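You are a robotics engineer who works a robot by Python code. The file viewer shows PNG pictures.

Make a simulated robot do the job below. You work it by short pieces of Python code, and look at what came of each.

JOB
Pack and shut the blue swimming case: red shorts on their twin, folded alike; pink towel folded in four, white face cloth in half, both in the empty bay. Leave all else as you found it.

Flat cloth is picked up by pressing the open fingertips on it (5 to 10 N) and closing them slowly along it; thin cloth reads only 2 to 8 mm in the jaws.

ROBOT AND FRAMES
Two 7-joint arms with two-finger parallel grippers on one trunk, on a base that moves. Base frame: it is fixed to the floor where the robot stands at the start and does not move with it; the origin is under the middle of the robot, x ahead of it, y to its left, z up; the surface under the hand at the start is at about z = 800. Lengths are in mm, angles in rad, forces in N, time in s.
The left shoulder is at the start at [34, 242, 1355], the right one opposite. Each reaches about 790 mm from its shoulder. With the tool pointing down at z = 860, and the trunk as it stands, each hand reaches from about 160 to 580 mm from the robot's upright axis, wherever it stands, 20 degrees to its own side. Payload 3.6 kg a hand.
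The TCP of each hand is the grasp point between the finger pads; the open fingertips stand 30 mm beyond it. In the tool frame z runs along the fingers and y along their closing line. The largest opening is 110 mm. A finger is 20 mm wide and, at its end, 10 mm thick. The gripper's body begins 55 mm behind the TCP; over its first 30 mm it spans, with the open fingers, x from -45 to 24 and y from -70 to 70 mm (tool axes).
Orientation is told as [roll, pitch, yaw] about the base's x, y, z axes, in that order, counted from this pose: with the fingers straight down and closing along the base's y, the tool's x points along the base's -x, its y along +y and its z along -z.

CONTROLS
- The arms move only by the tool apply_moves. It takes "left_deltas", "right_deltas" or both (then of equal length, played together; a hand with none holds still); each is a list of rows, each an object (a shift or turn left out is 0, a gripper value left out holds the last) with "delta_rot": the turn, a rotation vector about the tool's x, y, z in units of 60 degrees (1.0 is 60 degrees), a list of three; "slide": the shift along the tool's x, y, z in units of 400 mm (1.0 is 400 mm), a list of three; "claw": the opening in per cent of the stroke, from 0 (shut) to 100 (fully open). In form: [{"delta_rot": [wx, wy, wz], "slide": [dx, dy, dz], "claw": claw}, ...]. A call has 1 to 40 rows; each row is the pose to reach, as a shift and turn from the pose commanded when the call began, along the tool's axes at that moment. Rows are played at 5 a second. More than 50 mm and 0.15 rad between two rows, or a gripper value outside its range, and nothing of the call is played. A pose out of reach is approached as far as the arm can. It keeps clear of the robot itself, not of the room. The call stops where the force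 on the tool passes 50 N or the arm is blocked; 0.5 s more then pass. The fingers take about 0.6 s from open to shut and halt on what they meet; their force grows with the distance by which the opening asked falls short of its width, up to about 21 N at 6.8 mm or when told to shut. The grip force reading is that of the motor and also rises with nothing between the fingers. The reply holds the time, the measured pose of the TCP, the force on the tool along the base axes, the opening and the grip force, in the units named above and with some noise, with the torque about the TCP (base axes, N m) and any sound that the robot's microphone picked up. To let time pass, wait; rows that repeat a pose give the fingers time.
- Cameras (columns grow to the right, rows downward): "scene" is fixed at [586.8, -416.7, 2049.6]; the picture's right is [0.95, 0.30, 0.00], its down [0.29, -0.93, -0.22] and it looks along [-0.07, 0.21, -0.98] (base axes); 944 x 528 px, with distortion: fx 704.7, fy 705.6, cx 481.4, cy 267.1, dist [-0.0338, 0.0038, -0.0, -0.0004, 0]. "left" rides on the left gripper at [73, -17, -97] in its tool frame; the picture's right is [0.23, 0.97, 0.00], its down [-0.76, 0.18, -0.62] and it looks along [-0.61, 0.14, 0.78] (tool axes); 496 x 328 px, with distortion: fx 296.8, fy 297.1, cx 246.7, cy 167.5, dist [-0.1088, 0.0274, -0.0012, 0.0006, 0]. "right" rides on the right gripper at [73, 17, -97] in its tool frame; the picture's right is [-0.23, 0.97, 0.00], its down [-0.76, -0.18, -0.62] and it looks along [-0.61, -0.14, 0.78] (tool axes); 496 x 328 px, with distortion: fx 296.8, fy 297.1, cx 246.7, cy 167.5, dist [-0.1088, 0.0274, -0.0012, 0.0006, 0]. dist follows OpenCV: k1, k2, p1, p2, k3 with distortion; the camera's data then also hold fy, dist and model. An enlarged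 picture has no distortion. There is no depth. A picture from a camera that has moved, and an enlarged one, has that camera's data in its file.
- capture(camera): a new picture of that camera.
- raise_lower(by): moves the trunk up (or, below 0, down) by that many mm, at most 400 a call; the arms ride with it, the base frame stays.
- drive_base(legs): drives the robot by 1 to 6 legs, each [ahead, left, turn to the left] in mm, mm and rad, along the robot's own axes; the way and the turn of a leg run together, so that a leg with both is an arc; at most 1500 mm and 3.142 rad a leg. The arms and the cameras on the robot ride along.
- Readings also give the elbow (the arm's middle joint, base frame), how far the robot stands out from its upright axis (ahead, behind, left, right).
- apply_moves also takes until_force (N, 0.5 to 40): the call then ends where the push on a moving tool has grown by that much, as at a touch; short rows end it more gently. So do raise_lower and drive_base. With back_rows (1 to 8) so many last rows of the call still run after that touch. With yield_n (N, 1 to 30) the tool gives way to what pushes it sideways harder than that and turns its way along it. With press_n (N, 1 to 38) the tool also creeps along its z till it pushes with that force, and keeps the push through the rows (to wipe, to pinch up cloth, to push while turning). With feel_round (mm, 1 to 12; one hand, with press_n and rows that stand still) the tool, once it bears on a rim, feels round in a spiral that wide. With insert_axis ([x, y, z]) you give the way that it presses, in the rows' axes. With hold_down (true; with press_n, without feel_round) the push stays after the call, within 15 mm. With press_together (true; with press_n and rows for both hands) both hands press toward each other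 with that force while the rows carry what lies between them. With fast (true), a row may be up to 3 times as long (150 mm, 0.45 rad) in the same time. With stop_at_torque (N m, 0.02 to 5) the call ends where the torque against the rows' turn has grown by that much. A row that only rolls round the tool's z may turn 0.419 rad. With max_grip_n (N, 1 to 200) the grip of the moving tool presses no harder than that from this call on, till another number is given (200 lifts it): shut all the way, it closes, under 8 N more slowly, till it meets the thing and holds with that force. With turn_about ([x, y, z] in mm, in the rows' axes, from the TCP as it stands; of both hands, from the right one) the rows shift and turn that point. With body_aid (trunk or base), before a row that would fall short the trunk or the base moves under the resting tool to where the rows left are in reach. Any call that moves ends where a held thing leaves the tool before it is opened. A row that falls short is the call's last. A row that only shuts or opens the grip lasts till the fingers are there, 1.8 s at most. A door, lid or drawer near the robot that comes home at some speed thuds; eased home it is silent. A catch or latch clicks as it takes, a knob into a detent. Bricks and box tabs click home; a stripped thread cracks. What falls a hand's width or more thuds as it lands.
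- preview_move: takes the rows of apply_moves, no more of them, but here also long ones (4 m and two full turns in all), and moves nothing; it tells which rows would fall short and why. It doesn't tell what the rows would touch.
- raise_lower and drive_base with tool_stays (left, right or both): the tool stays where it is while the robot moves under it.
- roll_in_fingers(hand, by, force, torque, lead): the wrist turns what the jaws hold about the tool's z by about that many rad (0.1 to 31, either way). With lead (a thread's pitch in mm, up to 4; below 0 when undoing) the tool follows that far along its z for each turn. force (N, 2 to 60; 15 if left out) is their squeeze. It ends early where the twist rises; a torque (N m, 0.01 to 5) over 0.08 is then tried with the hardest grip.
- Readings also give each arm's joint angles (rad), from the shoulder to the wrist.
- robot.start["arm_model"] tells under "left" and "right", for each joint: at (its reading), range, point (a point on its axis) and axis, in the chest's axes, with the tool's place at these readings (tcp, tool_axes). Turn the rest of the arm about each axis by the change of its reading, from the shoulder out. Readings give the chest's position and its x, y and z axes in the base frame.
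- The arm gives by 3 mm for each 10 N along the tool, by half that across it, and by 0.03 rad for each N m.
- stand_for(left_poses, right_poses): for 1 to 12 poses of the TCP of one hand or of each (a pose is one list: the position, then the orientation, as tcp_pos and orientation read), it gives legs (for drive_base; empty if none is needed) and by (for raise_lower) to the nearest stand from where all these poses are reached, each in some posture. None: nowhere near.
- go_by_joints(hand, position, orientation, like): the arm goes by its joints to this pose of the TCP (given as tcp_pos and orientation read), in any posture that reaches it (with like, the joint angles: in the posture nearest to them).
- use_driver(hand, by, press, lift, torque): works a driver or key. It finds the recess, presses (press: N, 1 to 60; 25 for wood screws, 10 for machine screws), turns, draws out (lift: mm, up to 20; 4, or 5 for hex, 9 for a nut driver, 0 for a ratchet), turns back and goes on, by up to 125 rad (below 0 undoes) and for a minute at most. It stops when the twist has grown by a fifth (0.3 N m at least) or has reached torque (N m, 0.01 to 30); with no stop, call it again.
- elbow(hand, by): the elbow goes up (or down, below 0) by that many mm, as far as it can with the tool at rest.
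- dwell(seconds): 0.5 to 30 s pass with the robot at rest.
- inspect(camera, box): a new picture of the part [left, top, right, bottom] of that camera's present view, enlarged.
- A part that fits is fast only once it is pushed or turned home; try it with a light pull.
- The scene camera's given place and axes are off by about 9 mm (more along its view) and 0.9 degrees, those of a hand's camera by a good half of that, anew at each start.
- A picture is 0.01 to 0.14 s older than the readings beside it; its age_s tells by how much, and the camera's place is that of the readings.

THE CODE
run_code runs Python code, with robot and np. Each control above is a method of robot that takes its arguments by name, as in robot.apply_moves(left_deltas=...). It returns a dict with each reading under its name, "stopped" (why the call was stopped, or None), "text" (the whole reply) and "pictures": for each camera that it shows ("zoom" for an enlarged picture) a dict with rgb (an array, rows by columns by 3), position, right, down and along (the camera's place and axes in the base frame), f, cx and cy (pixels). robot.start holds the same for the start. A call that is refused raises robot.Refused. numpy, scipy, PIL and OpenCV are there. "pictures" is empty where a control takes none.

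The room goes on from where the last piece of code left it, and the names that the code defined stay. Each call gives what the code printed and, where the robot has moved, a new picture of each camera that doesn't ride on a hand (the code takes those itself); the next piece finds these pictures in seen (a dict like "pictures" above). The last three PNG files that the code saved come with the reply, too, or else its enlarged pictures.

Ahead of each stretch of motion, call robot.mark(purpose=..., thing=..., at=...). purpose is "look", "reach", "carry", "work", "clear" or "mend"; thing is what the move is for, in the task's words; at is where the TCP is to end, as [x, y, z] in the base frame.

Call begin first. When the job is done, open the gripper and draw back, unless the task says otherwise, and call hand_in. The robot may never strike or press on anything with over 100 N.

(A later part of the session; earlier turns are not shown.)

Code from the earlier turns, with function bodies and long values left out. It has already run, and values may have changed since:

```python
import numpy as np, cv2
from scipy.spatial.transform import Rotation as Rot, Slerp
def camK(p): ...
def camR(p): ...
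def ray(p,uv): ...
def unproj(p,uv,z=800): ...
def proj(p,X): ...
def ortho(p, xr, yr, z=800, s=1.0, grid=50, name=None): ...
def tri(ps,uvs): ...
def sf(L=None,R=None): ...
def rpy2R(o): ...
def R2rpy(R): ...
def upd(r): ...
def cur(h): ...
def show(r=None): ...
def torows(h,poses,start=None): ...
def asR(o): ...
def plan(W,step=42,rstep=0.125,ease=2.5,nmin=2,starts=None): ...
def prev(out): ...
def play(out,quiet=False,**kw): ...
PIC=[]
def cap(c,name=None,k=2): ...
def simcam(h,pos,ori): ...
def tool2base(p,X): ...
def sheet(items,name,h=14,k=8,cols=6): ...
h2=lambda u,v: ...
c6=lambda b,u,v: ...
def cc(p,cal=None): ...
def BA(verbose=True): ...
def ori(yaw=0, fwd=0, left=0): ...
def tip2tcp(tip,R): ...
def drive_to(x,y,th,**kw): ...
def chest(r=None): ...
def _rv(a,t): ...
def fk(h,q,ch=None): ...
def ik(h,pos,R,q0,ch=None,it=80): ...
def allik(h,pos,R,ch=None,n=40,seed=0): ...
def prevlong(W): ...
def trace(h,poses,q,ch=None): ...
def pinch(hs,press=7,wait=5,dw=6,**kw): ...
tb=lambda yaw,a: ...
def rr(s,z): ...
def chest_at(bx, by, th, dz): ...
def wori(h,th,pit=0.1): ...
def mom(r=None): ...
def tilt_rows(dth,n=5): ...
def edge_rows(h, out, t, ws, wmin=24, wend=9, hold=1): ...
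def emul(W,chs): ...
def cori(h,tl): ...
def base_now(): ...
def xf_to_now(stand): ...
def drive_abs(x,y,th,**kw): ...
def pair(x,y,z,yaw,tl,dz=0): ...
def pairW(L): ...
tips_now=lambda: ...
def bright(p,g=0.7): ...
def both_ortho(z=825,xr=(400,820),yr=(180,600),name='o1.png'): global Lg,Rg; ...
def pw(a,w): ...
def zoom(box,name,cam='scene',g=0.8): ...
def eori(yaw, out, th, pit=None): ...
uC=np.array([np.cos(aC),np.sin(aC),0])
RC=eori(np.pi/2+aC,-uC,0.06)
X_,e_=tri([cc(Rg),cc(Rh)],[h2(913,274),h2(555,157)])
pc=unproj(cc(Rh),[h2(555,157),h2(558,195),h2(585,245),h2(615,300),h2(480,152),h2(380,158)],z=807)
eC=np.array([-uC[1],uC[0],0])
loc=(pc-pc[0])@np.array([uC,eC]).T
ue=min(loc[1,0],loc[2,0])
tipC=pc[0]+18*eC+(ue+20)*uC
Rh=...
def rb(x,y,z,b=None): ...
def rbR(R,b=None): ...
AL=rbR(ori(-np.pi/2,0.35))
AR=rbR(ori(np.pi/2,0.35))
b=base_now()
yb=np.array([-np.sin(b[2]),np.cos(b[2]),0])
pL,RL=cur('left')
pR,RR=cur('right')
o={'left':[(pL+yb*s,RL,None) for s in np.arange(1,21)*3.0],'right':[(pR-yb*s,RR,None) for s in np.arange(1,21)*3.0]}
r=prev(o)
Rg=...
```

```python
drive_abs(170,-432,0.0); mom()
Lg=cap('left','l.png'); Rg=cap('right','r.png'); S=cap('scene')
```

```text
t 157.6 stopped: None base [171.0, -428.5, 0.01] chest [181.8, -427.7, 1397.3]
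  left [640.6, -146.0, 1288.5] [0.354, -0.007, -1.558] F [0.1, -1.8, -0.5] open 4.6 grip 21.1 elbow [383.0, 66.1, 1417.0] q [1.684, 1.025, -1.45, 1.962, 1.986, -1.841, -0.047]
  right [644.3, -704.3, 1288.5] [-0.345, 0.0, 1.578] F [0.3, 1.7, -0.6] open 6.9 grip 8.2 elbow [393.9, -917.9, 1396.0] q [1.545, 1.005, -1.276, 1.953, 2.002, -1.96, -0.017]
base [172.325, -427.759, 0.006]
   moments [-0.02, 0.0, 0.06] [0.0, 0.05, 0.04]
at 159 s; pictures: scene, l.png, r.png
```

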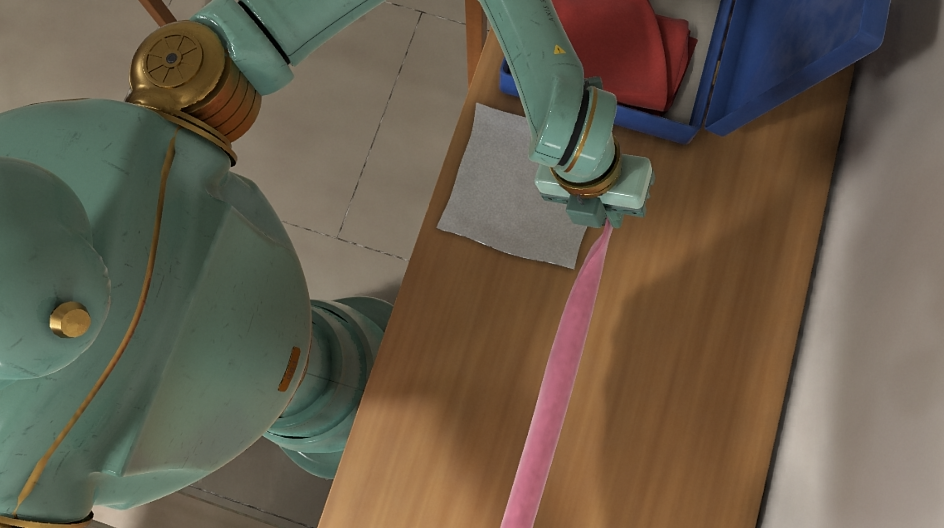

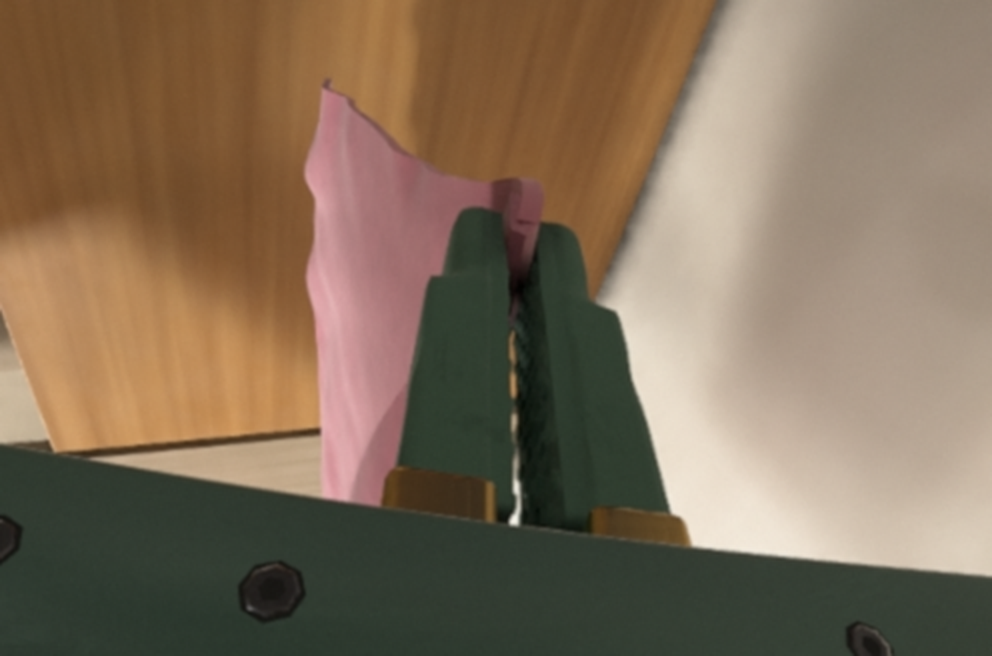

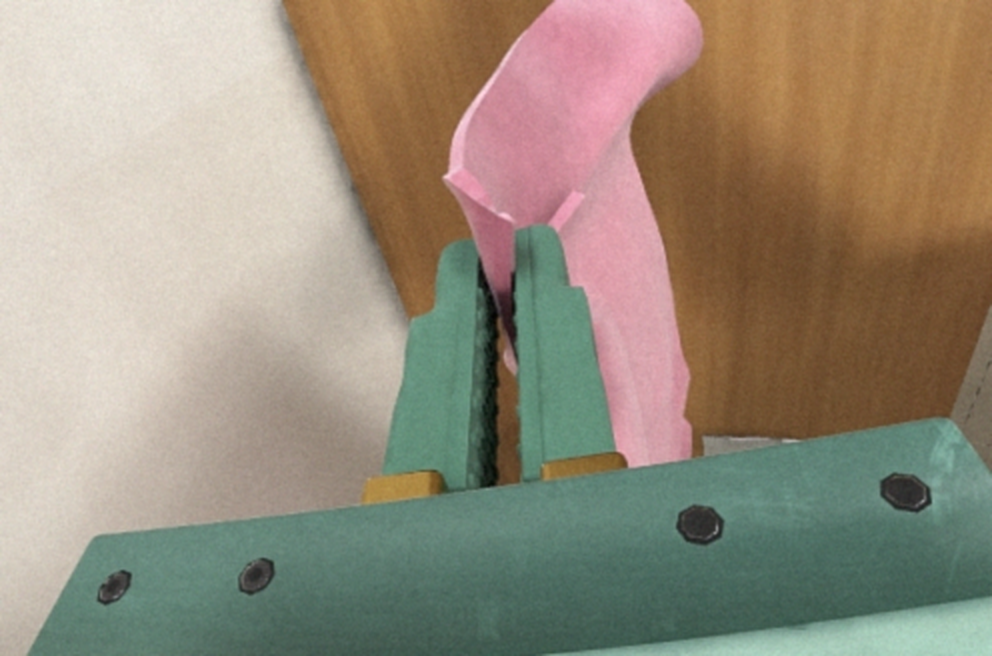

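```python
print(tri([cc(Lg),cc(Rg)],[h2(305,172),h2(692,430)]))
print(tri([cc(Lg),cc(Rg)],[h2(307,275),h2(690,375)]))
for z in [900,950,1000,1050]: print(z,unproj(cc(Lg),[h2(327,82)],z=z),unproj(cc(Rg),[h2(700,40),h2(632,130)],z=z).tolist())
print(tips_now())
Z=zoom([120,20,300,260],'z1.png','left'); Z2=zoom([220,0,400,240],'z2.png','right')
```

```text
(array([ 646.4, -284.4,  943.2]), [np.float64(0.09279743023404033), np.float64(0.09279743023415206)])
(array([ 649.1, -371.6,  950.8]), [np.float64(2.4811290702094295), np.float64(2.481129070209381)])
900 [[ 663.7 -230.8  900. ]] [[636.350294043315, -660.2759804931081, 900.0], [692.2525358733633, -595.4620190615041, 900.0]]
950 [[ 656.1 -214.6  950. ]] [[632.2605990637954, -672.9878111938589, 950.0], [682.2818045576822, -614.9924182094496, 950.0]]
1000 [[ 648.5 -198.5 1000. ]] [[628.1709040842759, -685.6996418946095, 1000.0], [672.3110732420013, -634.5228173573953, 1000.0]]
1050 [[ 640.8 -182.3 1050. ]] [[624.0812091047563, -698.4114725953601, 1050.0], [662.3403419263203, -654.0532165053409, 1050.0]]
[array([ 651. , -146.1, 1260.4]), array([ 654.4, -704.2, 1260.3])]
at 160 s; pictures: z1.png, z2.png
```

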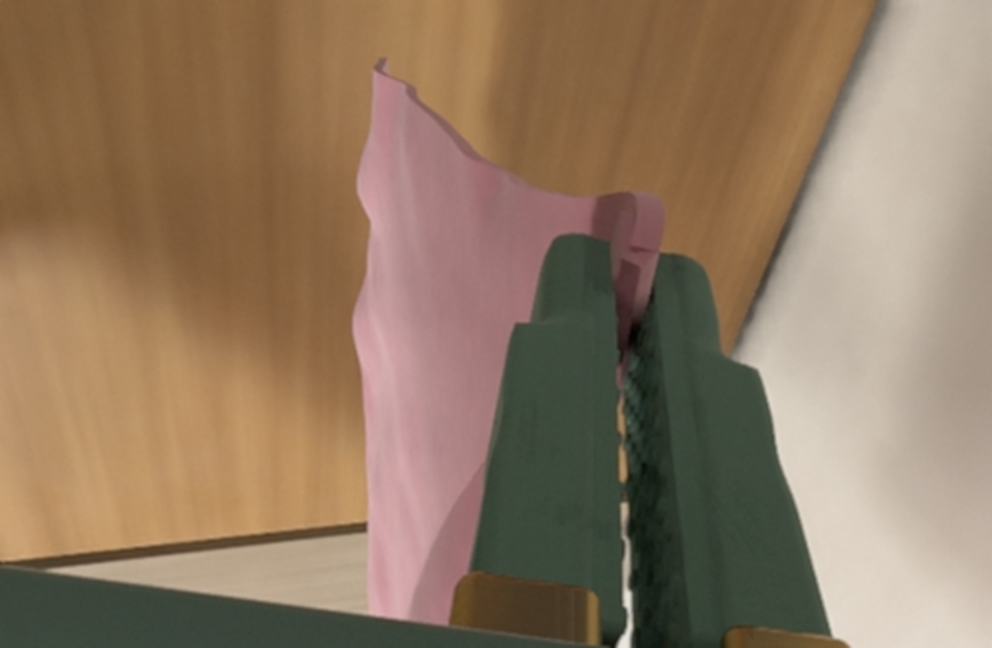

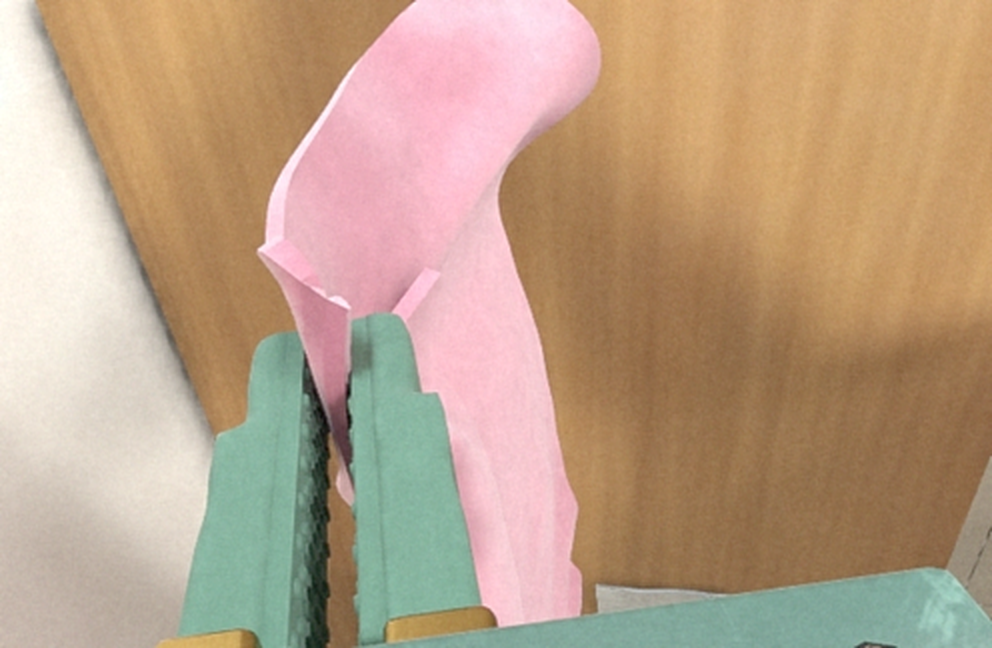

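```python
def tw(x,z,tl,sep=535,ym=-430,w=None,yaw=0):
    Rz=Rot.from_rotvec([0,0,yaw]).as_matrix(); A=Rz@ori(-np.pi/2,tl); B=Rz@ori(np.pi/2,tl); c=np.array([x,ym,z],float); v=Rz@[0,sep/2,0]
    return (tip2tcp(c+v,A),A,w),(tip2tcp(c-v,B),B,w)
def twW(L):
    ps=[tw(*a) if not isinstance(a,dict) else tw(**a) for a in L]; return {'left':[p[0] for p in ps],'right':[p[1] for p in ps]}
robot.mark(purpose='work',thing='pink towel',at=[620,-690,845])
o=plan(twW([(590,1205,0.15,548),(545,1145,0.0,540),(565,1105,0.0),(640,1065,0.1),(720,1030,0.25),(770,1000,0.35)]),step=26,rstep=0.08); r=prev(o)
if 'every row' in r['text']:
    play(o); mom(); Lg=cap('left','l.png'); Rg=cap('right','r.png'); S=cap('scene'); ortho(cc(S),(450,900),(-750,-50),z=803,s=1.8,name='o1.png')
```

```text
18 rows; every row is in reach
t 164.5 stopped: None base [171.0, -428.2, 0.01] chest [181.2, -428.3, 1397.5]
  left [759.1, -163.1, 1028.3] [0.345, 0.007, -1.572] F [0.0, -1.0, -0.1] open 4.6 grip 21.6 elbow [449.1, -33.0, 1288.0] q [1.175, 0.6, -1.468, 1.183, 1.407, -1.222, -0.555]
  right [759.0, -697.6, 1027.9] [-0.351, -0.002, 1.574] F [0.0, 0.4, -0.5] open 6.5 grip 6.6 elbow [441.9, -827.0, 1271.0] q [1.082, 0.621, -1.309, 1.206, 1.349, -1.283, -0.576]
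  > left joints allow a turn about the tool's z of: [2.443, -3.491]
  > right joints allow a turn about the tool's z of: [3.665, -2.443]
   moments [0.06, 0.08, 0.03] [0.01, 0.05, 0.02]
at 165 s; pictures: scene, l.png, r.png, o1.png
```

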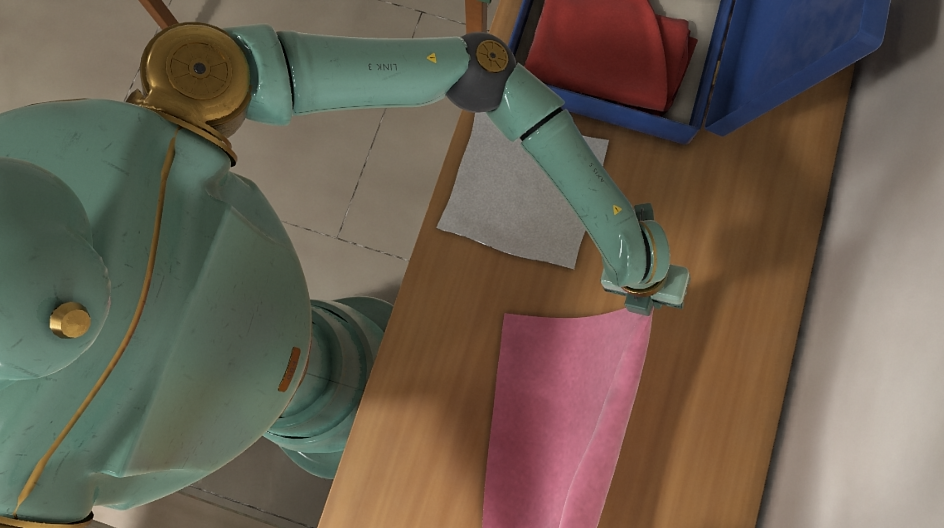

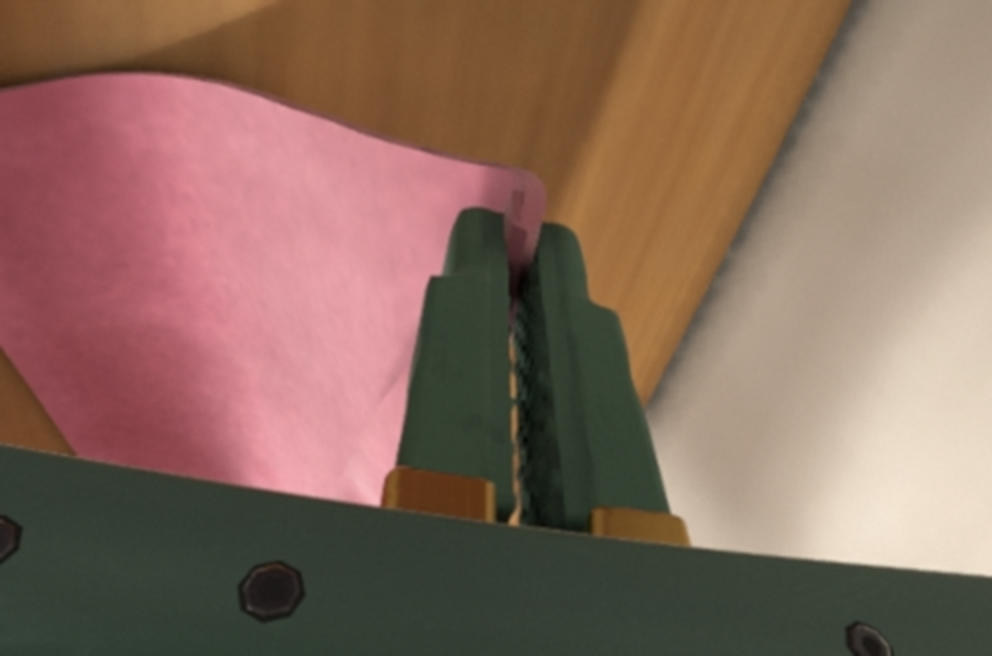

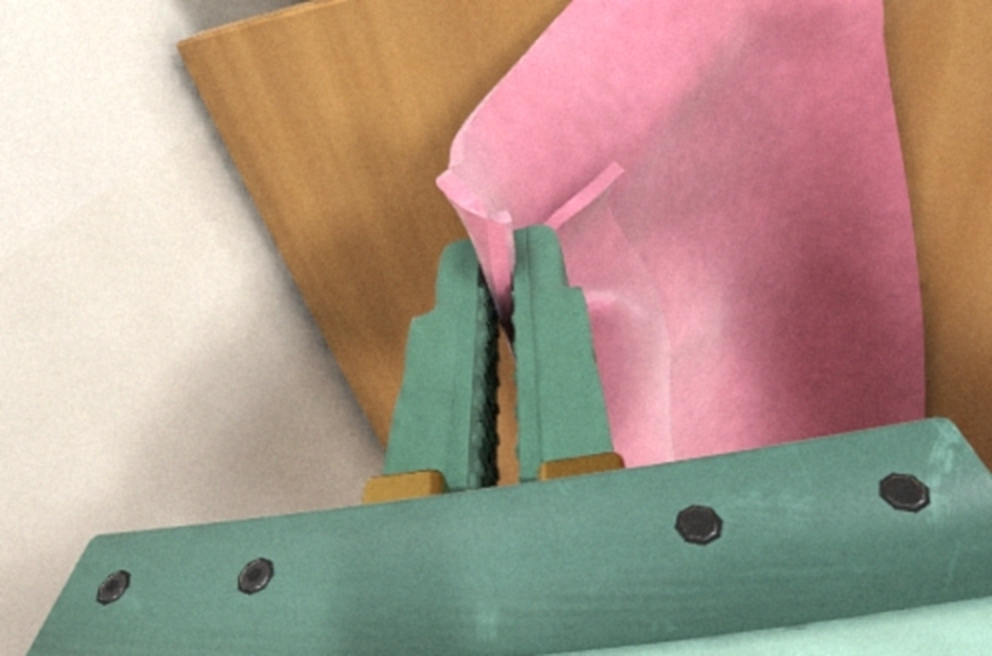

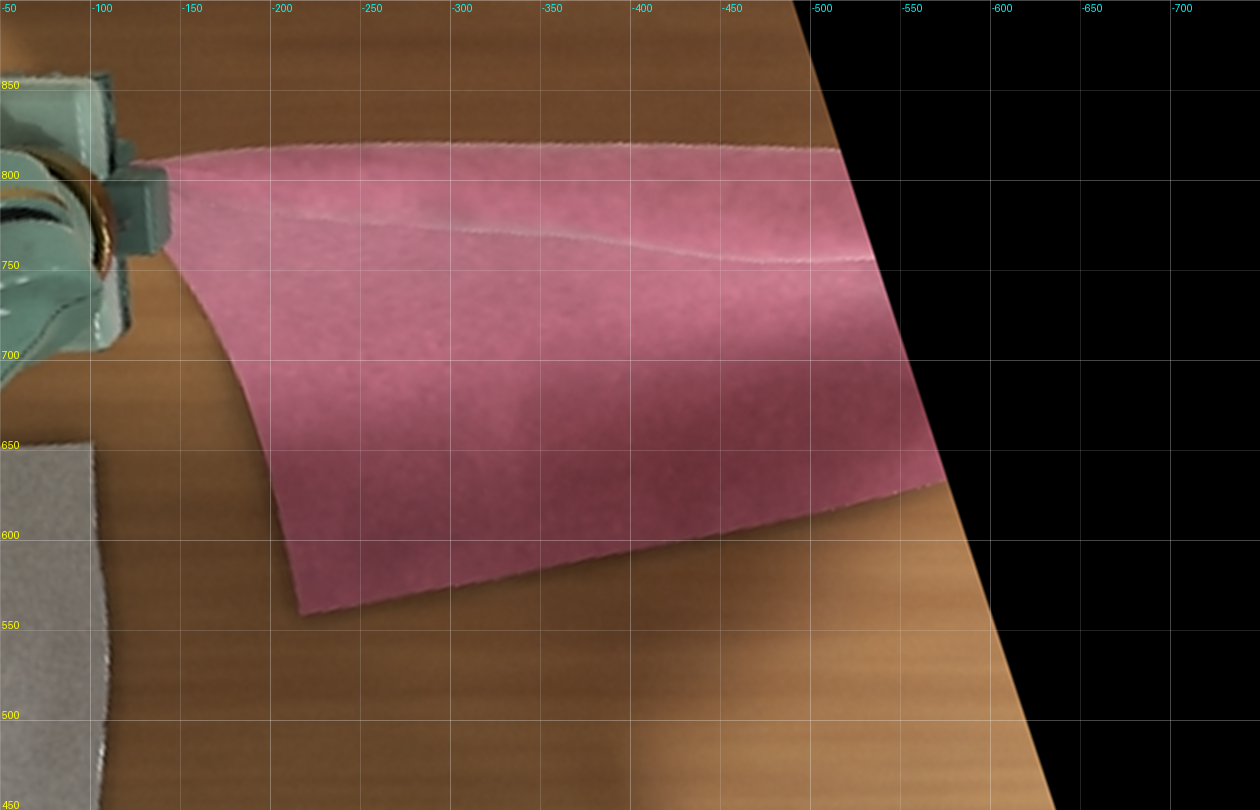

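```python
print(unproj(cc(Rg),[h2(884,2),h2(900,150),h2(925,410)],z=804))
r=upd(robot.raise_lower(by=-235,tool_stays='both')); show(r)
```

```text
[[ 661.4 -702.5  804. ]
 [ 645.8 -634.3  804. ]
 [ 601.3 -457.6  804. ]]
t 169.3 stopped: None base [171.0, -428.2, 0.01] chest [232.3, -428.1, 1165.6]
  left [759.2, -162.4, 1029.2] [0.352, -0.002, -1.571] F [-0.2, -1.1, -0.2] open 4.6 grip 21.2 elbow [479.1, 27.1, 1163.0] q [1.721, 0.836, -1.403, 1.67, 1.876, -1.791, -0.194]
  right [759.0, -698.6, 1029.0] [-0.353, 0.0, 1.576] F [0.1, 0.7, -0.4] open 6.5 grip 7.1 elbow [481.0, -883.9, 1140.9] q [1.6, 0.846, -1.234, 1.686, 1.862, -1.904, -0.173]
at 169 s; pictures: scene
```

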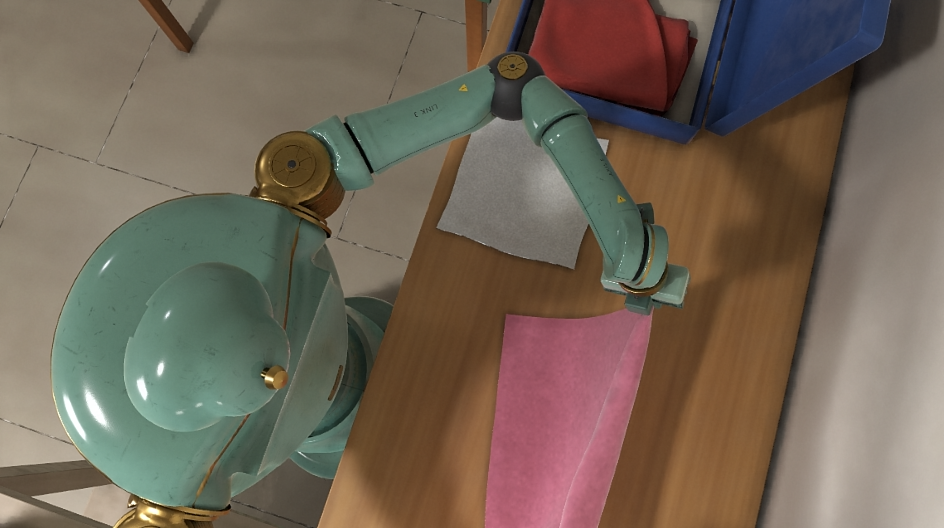

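```python
aT=0.205; nT=np.array([np.cos(aT),np.sin(aT),0]); eT=np.array([np.sin(aT),-np.cos(aT),0]); BT=np.array([560,-217,803.])
def tp(h,e,n,z,tl,w=None,side=0):
    R=Rot.from_rotvec([0,0,aT]).as_matrix()@ori(-np.pi/2 if h=='left' else np.pi/2,tl,side)
    return (tip2tcp(BT+e*eT+n*nT+[0,0,z],R),R,w)
robot.mark(purpose='mend',thing='pink towel',at=tp('right',515,175,14,0.3)[0].tolist())
o=plan({'left':[tp('left',-4,205,165,0.3),tp('left',2,190,135,0.3),tp('left',6,190,118,0.3)],
        'right':[tp('right',514,113,125,0.3),tp('right',515,122,68,0.3),tp('right',515,178,16,0.3)]},step=20,rstep=0.08); r=prev(o)
if 'every row' in r['text']:
    play(o); Rg=cap('right','r0.png')
    pL,RL=cur('left')
    o={'right':[tp('right',515,181,16,0.3,14),tp('right',515,186,18,0.3,26),tp('right',515,188,28,0.28,36),tp('right',517,180,55,0.25,44),tp('right',520,160,85,0.2,48),tp('right',524,140,100,0.15,48),tp('right',526,132,104,0.12,48)]}
    play(o); Rg=cap('right','r.png'); S=cap('scene'); ortho(cc(S),(450,900),(-750,-50),z=806,s=1.8,name='o1.png')
```

```text
13 rows; every row is in reach
t 172.7 stopped: None base [171.0, -428.3, 0.01] chest [232.5, -428.1, 1165.5]
  left [739.4, -186.3, 949.7] [0.297, 0.003, -1.365] F [0.0, -0.9, 0.1] open 4.6 grip 20.8 elbow [488.9, 14.9, 1135.1] q [1.62, 0.784, -1.503, 1.723, 1.747, -1.74, 0.115]
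  right [830.2, -686.8, 846.8] [-0.298, 0.0, 1.768] F [0.2, 0.2, 0.4] open 6.5 grip 7.2 elbow [510.0, -811.9, 1054.0] q [1.3, 0.565, -1.197, 1.122, 1.517, -1.468, -0.824]
  > left joints allow a turn about the tool's z of: [3.142, -2.967]
  > right joints allow a turn about the tool's z of: [3.84, -2.094]
t 174.9 stopped: None base [171.1, -428.2, 0.01] chest [232.6, -428.1, 1165.5]
  left [739.4, -186.2, 949.7] [0.297, 0.003, -1.365] F [0.0, -0.8, 0.0] open 4.6 grip 21.2 elbow [488.9, 14.9, 1135.1] q [1.62, 0.784, -1.503, 1.723, 1.747, -1.74, 0.115]
  right [793.2, -706.3, 937.3] [-0.124, -0.005, 1.777] F [0.2, 0.0, 0.0] open 47.5 grip 0.1 elbow [509.9, -838.0, 1100.1] q [1.461, 0.66, -1.197, 1.258, 1.876, -1.909, -0.614]
  > right joints allow a turn about the tool's z of: [3.665, -2.443]
at 175 s; pictures: scene, r0.png, r.png, o1.png
```

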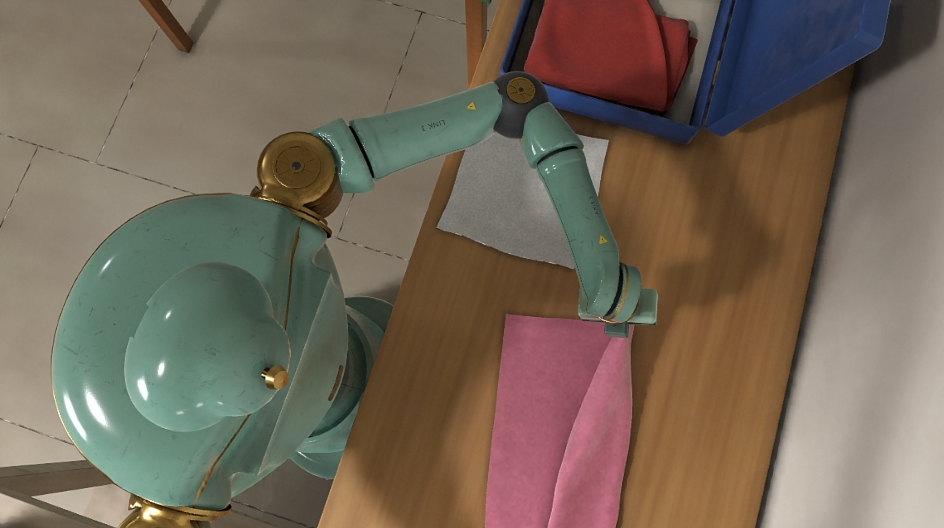

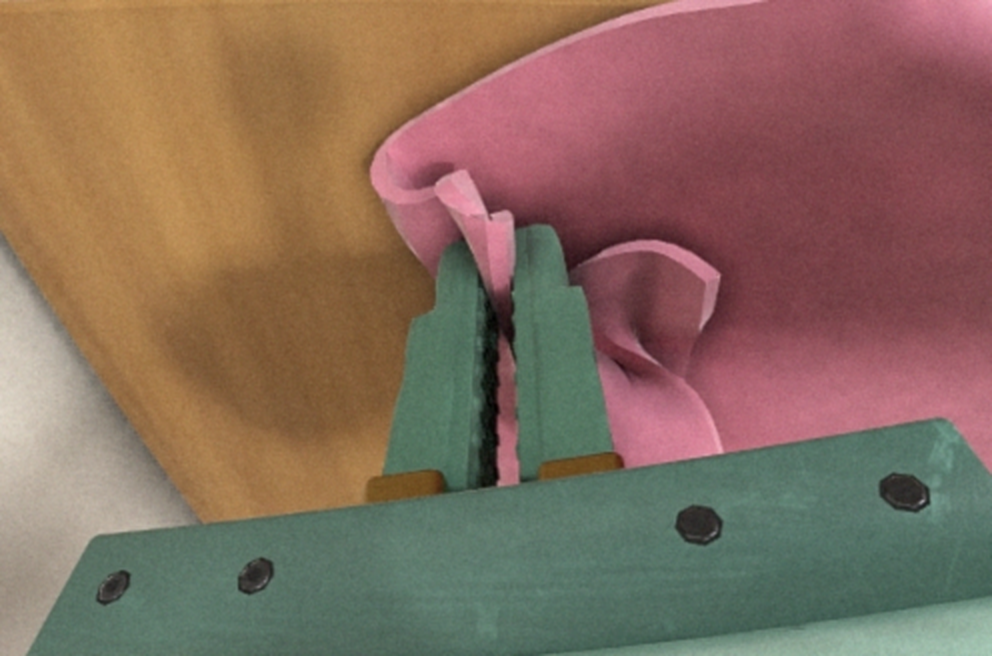

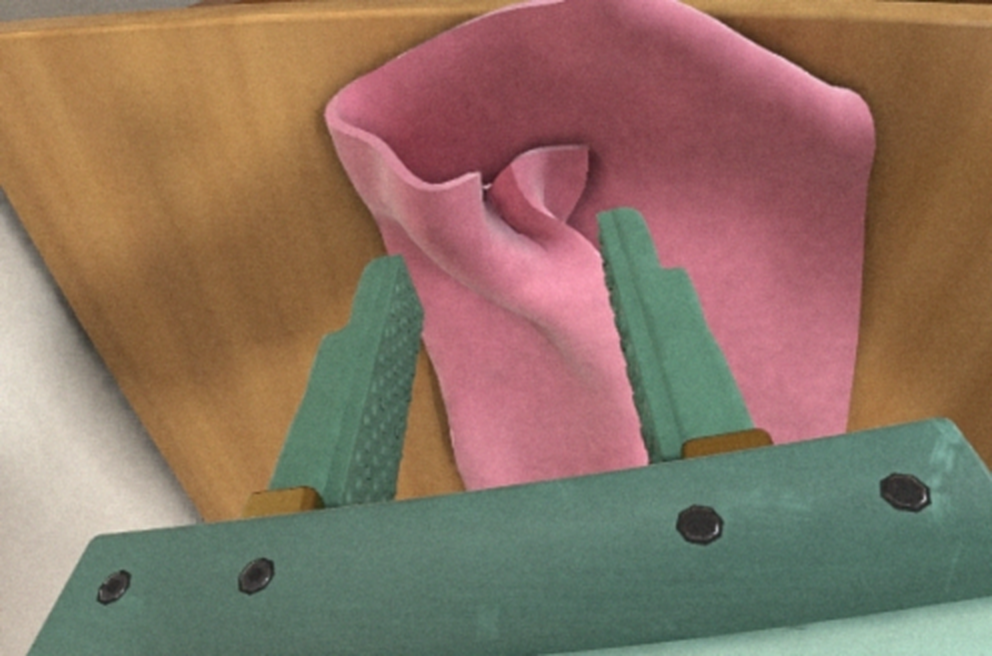

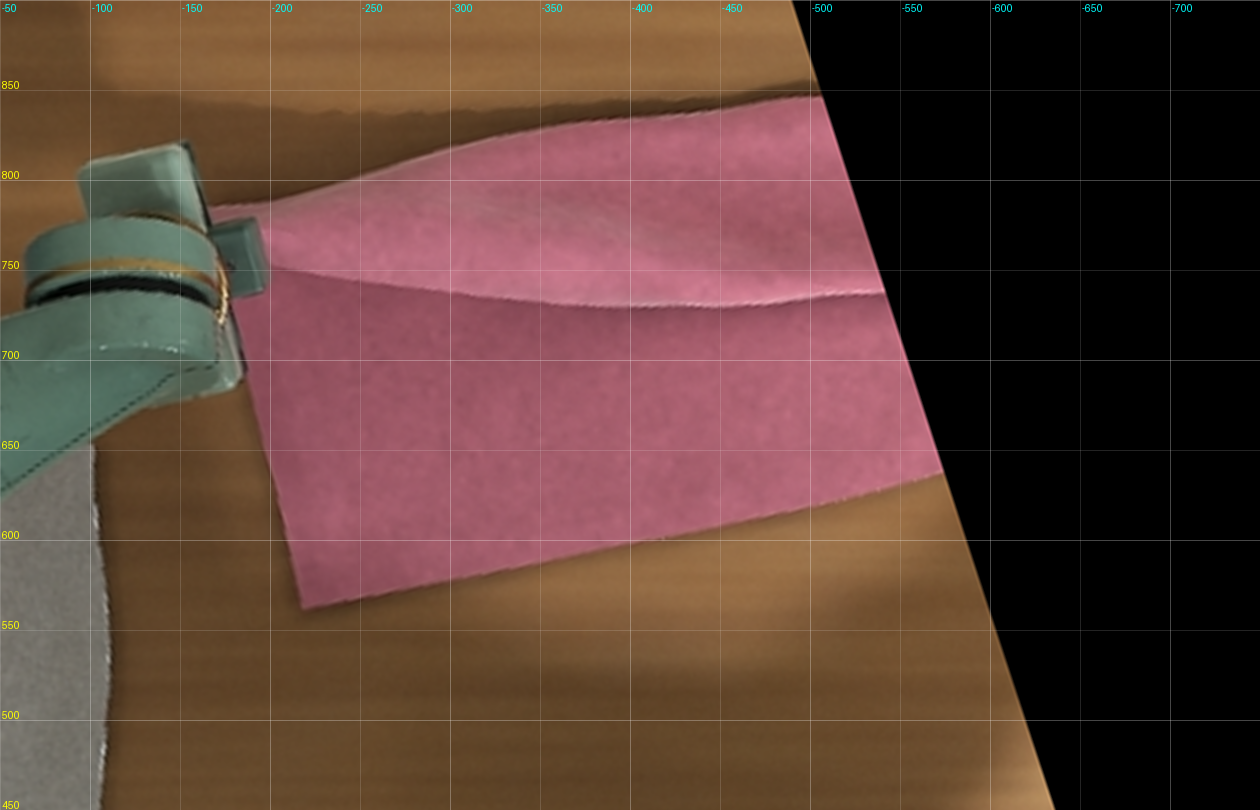

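```python
ortho(cc(Rg),(620,940),(-780,-500),z=810,s=3,grid=20,name='o1.png')
Z=zoom([150,0,350,150],'z1.png','right',g=0.9); Z2=zoom([280,0,460,120],'z2.png','right',g=0.9)
R0_=PIC[-4] if False else [p for p in PIC if p['cam']=='right'][-2]
print(tri([cc(R0_),cc(Rg)],[h2(721,274),h2(588,146)]))
```

```text
(array([ 783.8, -704. ,  835.3]), [np.float64(7.465142098468337), np.float64(7.465142098468423)])
at 175 s; pictures: o1.png, z1.png, z2.png
```

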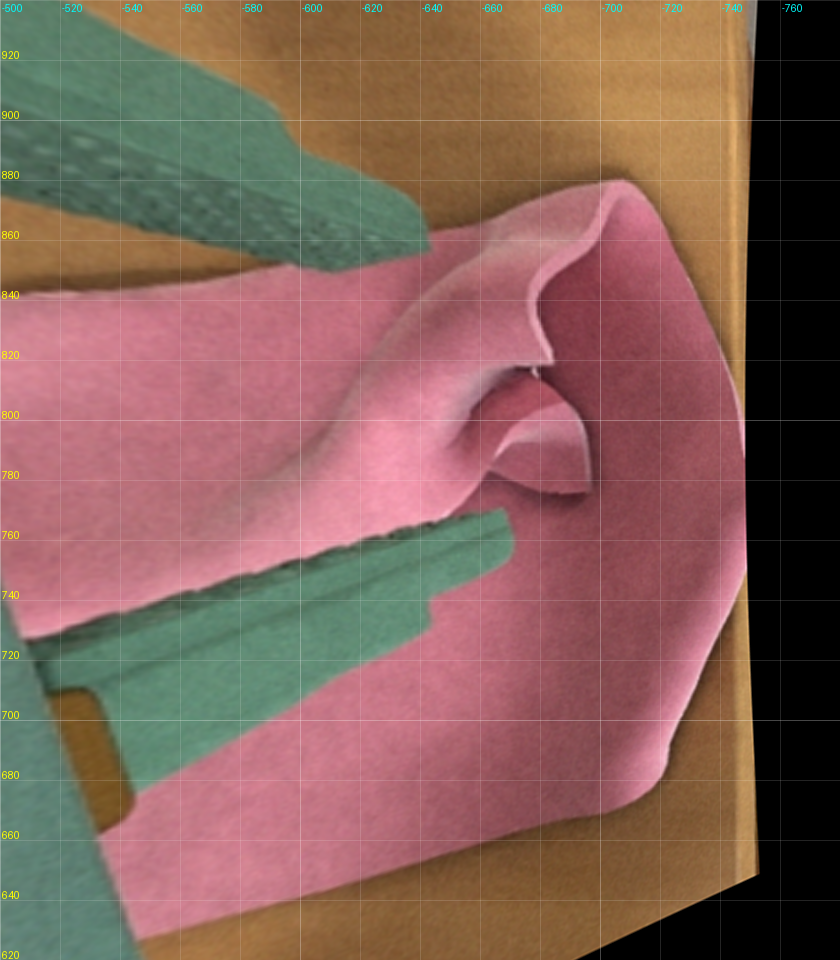

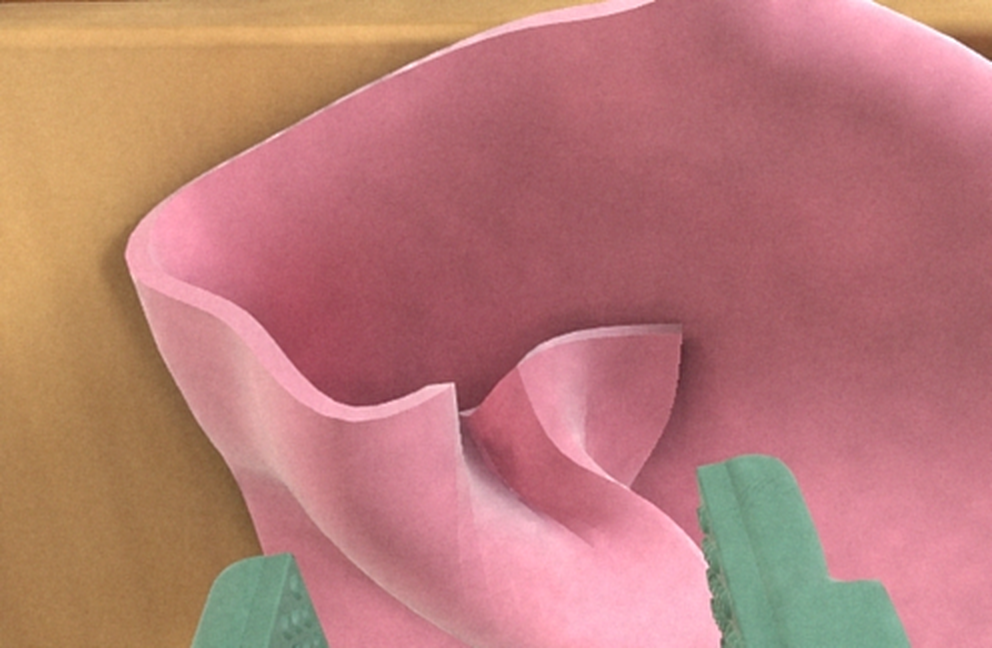

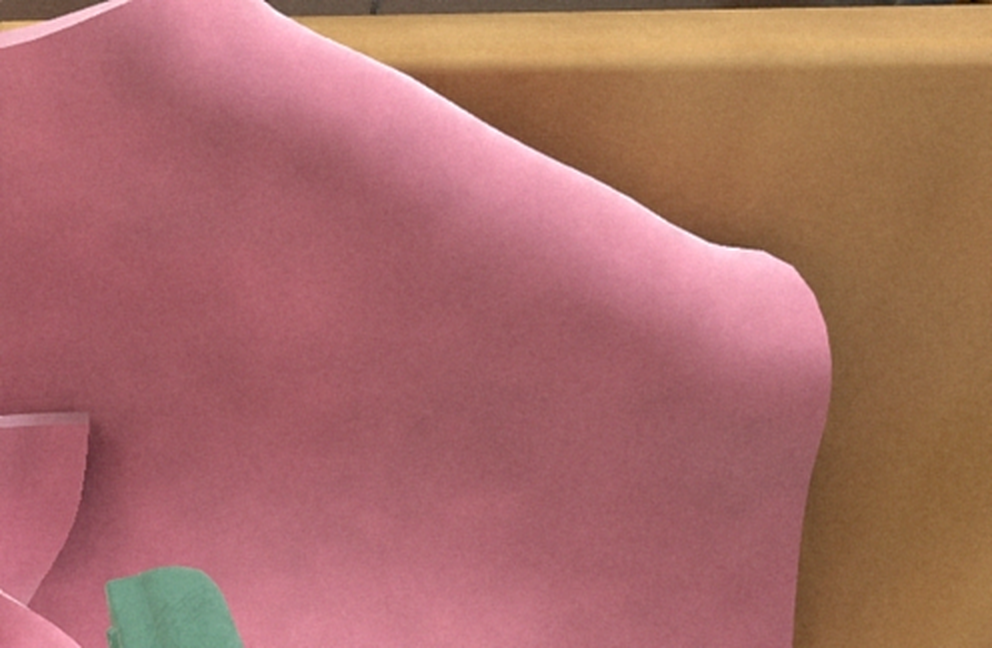

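```python
RC=eori(np.pi/2,np.array([-1.,0,0]),0.06)
robot.mark(purpose='mend',thing='pink towel',at=[786,-686,838])
o=plan({'right':[(tip2tcp([785,-688,850],RC),RC,34)]},step=22); r=prev(o)
if 'every row' in r['text']:
    play(o); Rh=cap('right','r.png'); Z=zoom([160,20,340,160],'z1.png','right',g=0.9)
```

```text
5 rows; every row is in reach
t 176.9 stopped: None base [171.0, -428.2, 0.01] chest [232.6, -428.1, 1165.5]
  left [739.4, -186.2, 949.7] [0.297, 0.003, -1.365] F [0.0, -0.7, 0.2] open 4.6 grip 21.3 elbow [488.9, 14.9, 1135.1] q [1.62, 0.784, -1.503, 1.723, 1.747, -1.738, 0.115]
  right [783.2, -688.6, 879.9] [-0.058, 0.007, 1.573] F [0.2, -0.1, 0.4] open 35.5 grip 0.0 elbow [514.9, -820.0, 1078.1] q [1.391, 0.595, -1.255, 1.21, 1.813, -1.854, -0.41]
  > right joints allow a turn about the tool's z of: [3.491, -2.618]
at 177 s; pictures: scene, r.png, z1.png
```

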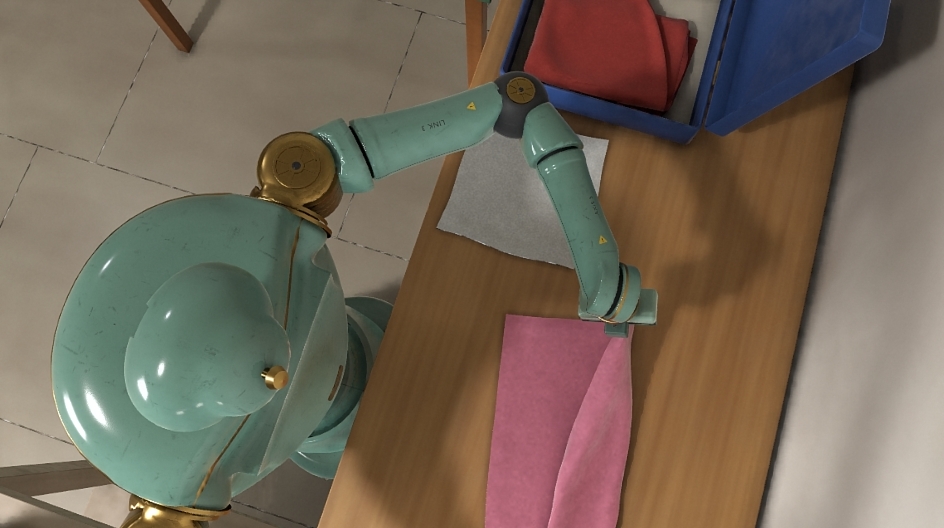

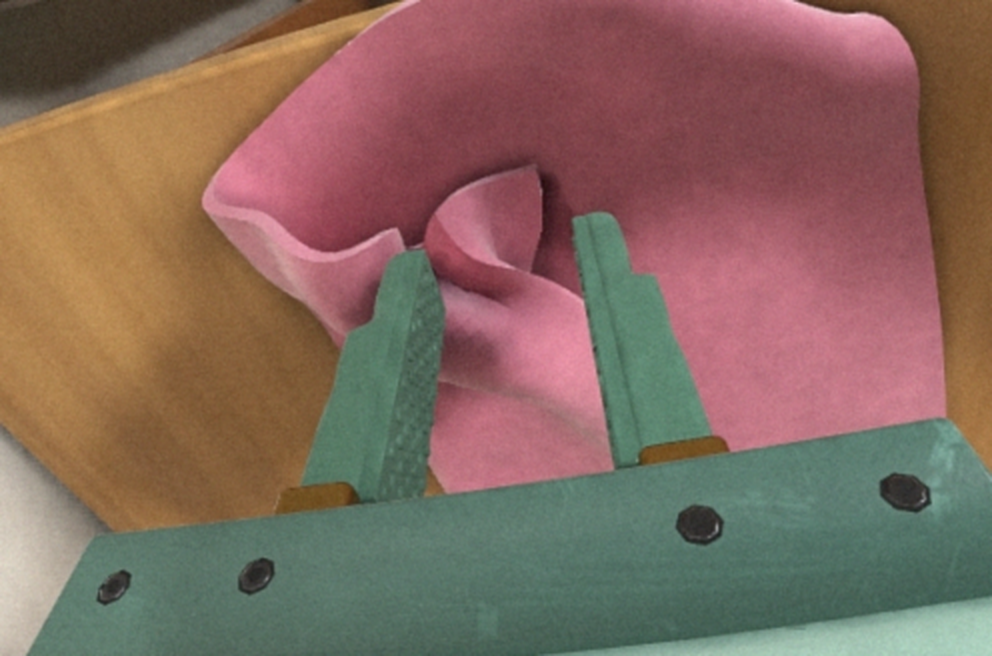

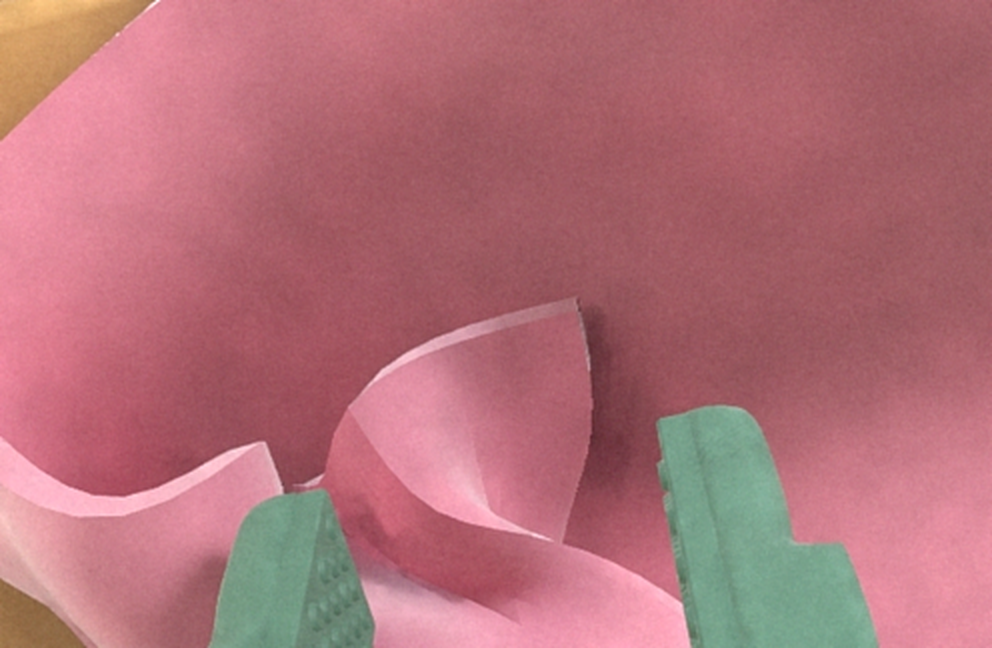

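```python
for n_,a_,b_ in [('corner',h2(588,146),h2(536,165)),('kink',h2(521,156),h2(441,206)),('tuck',h2(479,172),h2(399,229)),('valley',h2(486,186),h2(415,247)),('cross',h2(566,222),h2(530,272)),('fold',h2(325,106),h2(202,203))]:
    print(n_,tri([cc(Rg),cc(Rh)],[a_,b_]))
```

```text
corner (array([ 776.1, -697. ,  811.6]), [np.float64(0.13805857973318347), np.float64(0.13805857973337085)])
kink (array([ 799.1, -704. ,  841.3]), [np.float64(0.9072986168301039), np.float64(0.907298616829879)])
tuck (array([ 815.5, -694. ,  831. ]), [np.float64(0.0025466123691067957), np.float64(0.0025466123692758687)])
valley (array([ 813.2, -687.3,  829.7]), [np.float64(0.4408588586734613), np.float64(0.440858858673364)])
cross (array([ 782.6, -673.5,  830.2]), [np.float64(0.7673398545261377), np.float64(0.7673398545262518)])
fold (array([ 872.8, -713.9,  825.2]), [np.float64(2.0936245206311948), np.float64(2.0936245206315114)])
at 177 s; pictures: none, as the robot has not moved
```

```python
play(plan({'right':[(tip2tcp([787,-689,810.5],RC),RC,None)]},step=14)); Rh=cap('right','r0.png')
p,R=cur('right')
play({'right':[(p+[1.0*i,0,0],R,w) for i,w in enumerate([29,23,17,11,0])]}); Rh=cap('right','r.png')
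```

```text
t 178.3 stopped: None base [171.1, -428.2, 0.01] chest [232.6, -428.1, 1165.5]
  left [739.4, -186.2, 949.7] [0.297, 0.003, -1.365] F [0.0, -0.7, 0.1] open 4.6 grip 21.4 elbow [488.9, 14.9, 1135.1] q [1.62, 0.784, -1.503, 1.723, 1.747, -1.74, 0.115]
  right [785.4, -689.0, 839.7] [-0.061, -0.004, 1.573] F [0.4, -0.2, 1.1] open 35.5 grip 0.4 elbow [512.1, -811.9, 1057.9] q [1.323, 0.565, -1.244, 1.138, 1.726, -1.747, -0.497]
  > right joints allow a turn about the tool's z of: [3.491, -2.443]
t 179.7 stopped: None base [171.0, -428.3, 0.01] chest [232.3, -428.0, 1165.6]
  left [739.2, -186.1, 949.8] [0.297, 0.003, -1.365] F [0.0, -0.7, 0.1] open 4.6 grip 20.6 elbow [488.9, 14.9, 1135.1] q [1.62, 0.784, -1.503, 1.723, 1.747, -1.738, 0.115]
  right [788.5, -688.1, 841.6] [-0.061, -0.005, 1.574] F [-0.4, -0.9, 2.7] open 7.3 grip 8.5 elbow [515.1, -808.0, 1059.1] q [1.328, 0.552, -1.241, 1.115, 1.728, -1.751, -0.51]
  > right joints allow a turn about the tool's z of: [3.491, -2.443]
at 180 s; pictures: scene, r0.png, r.png
```

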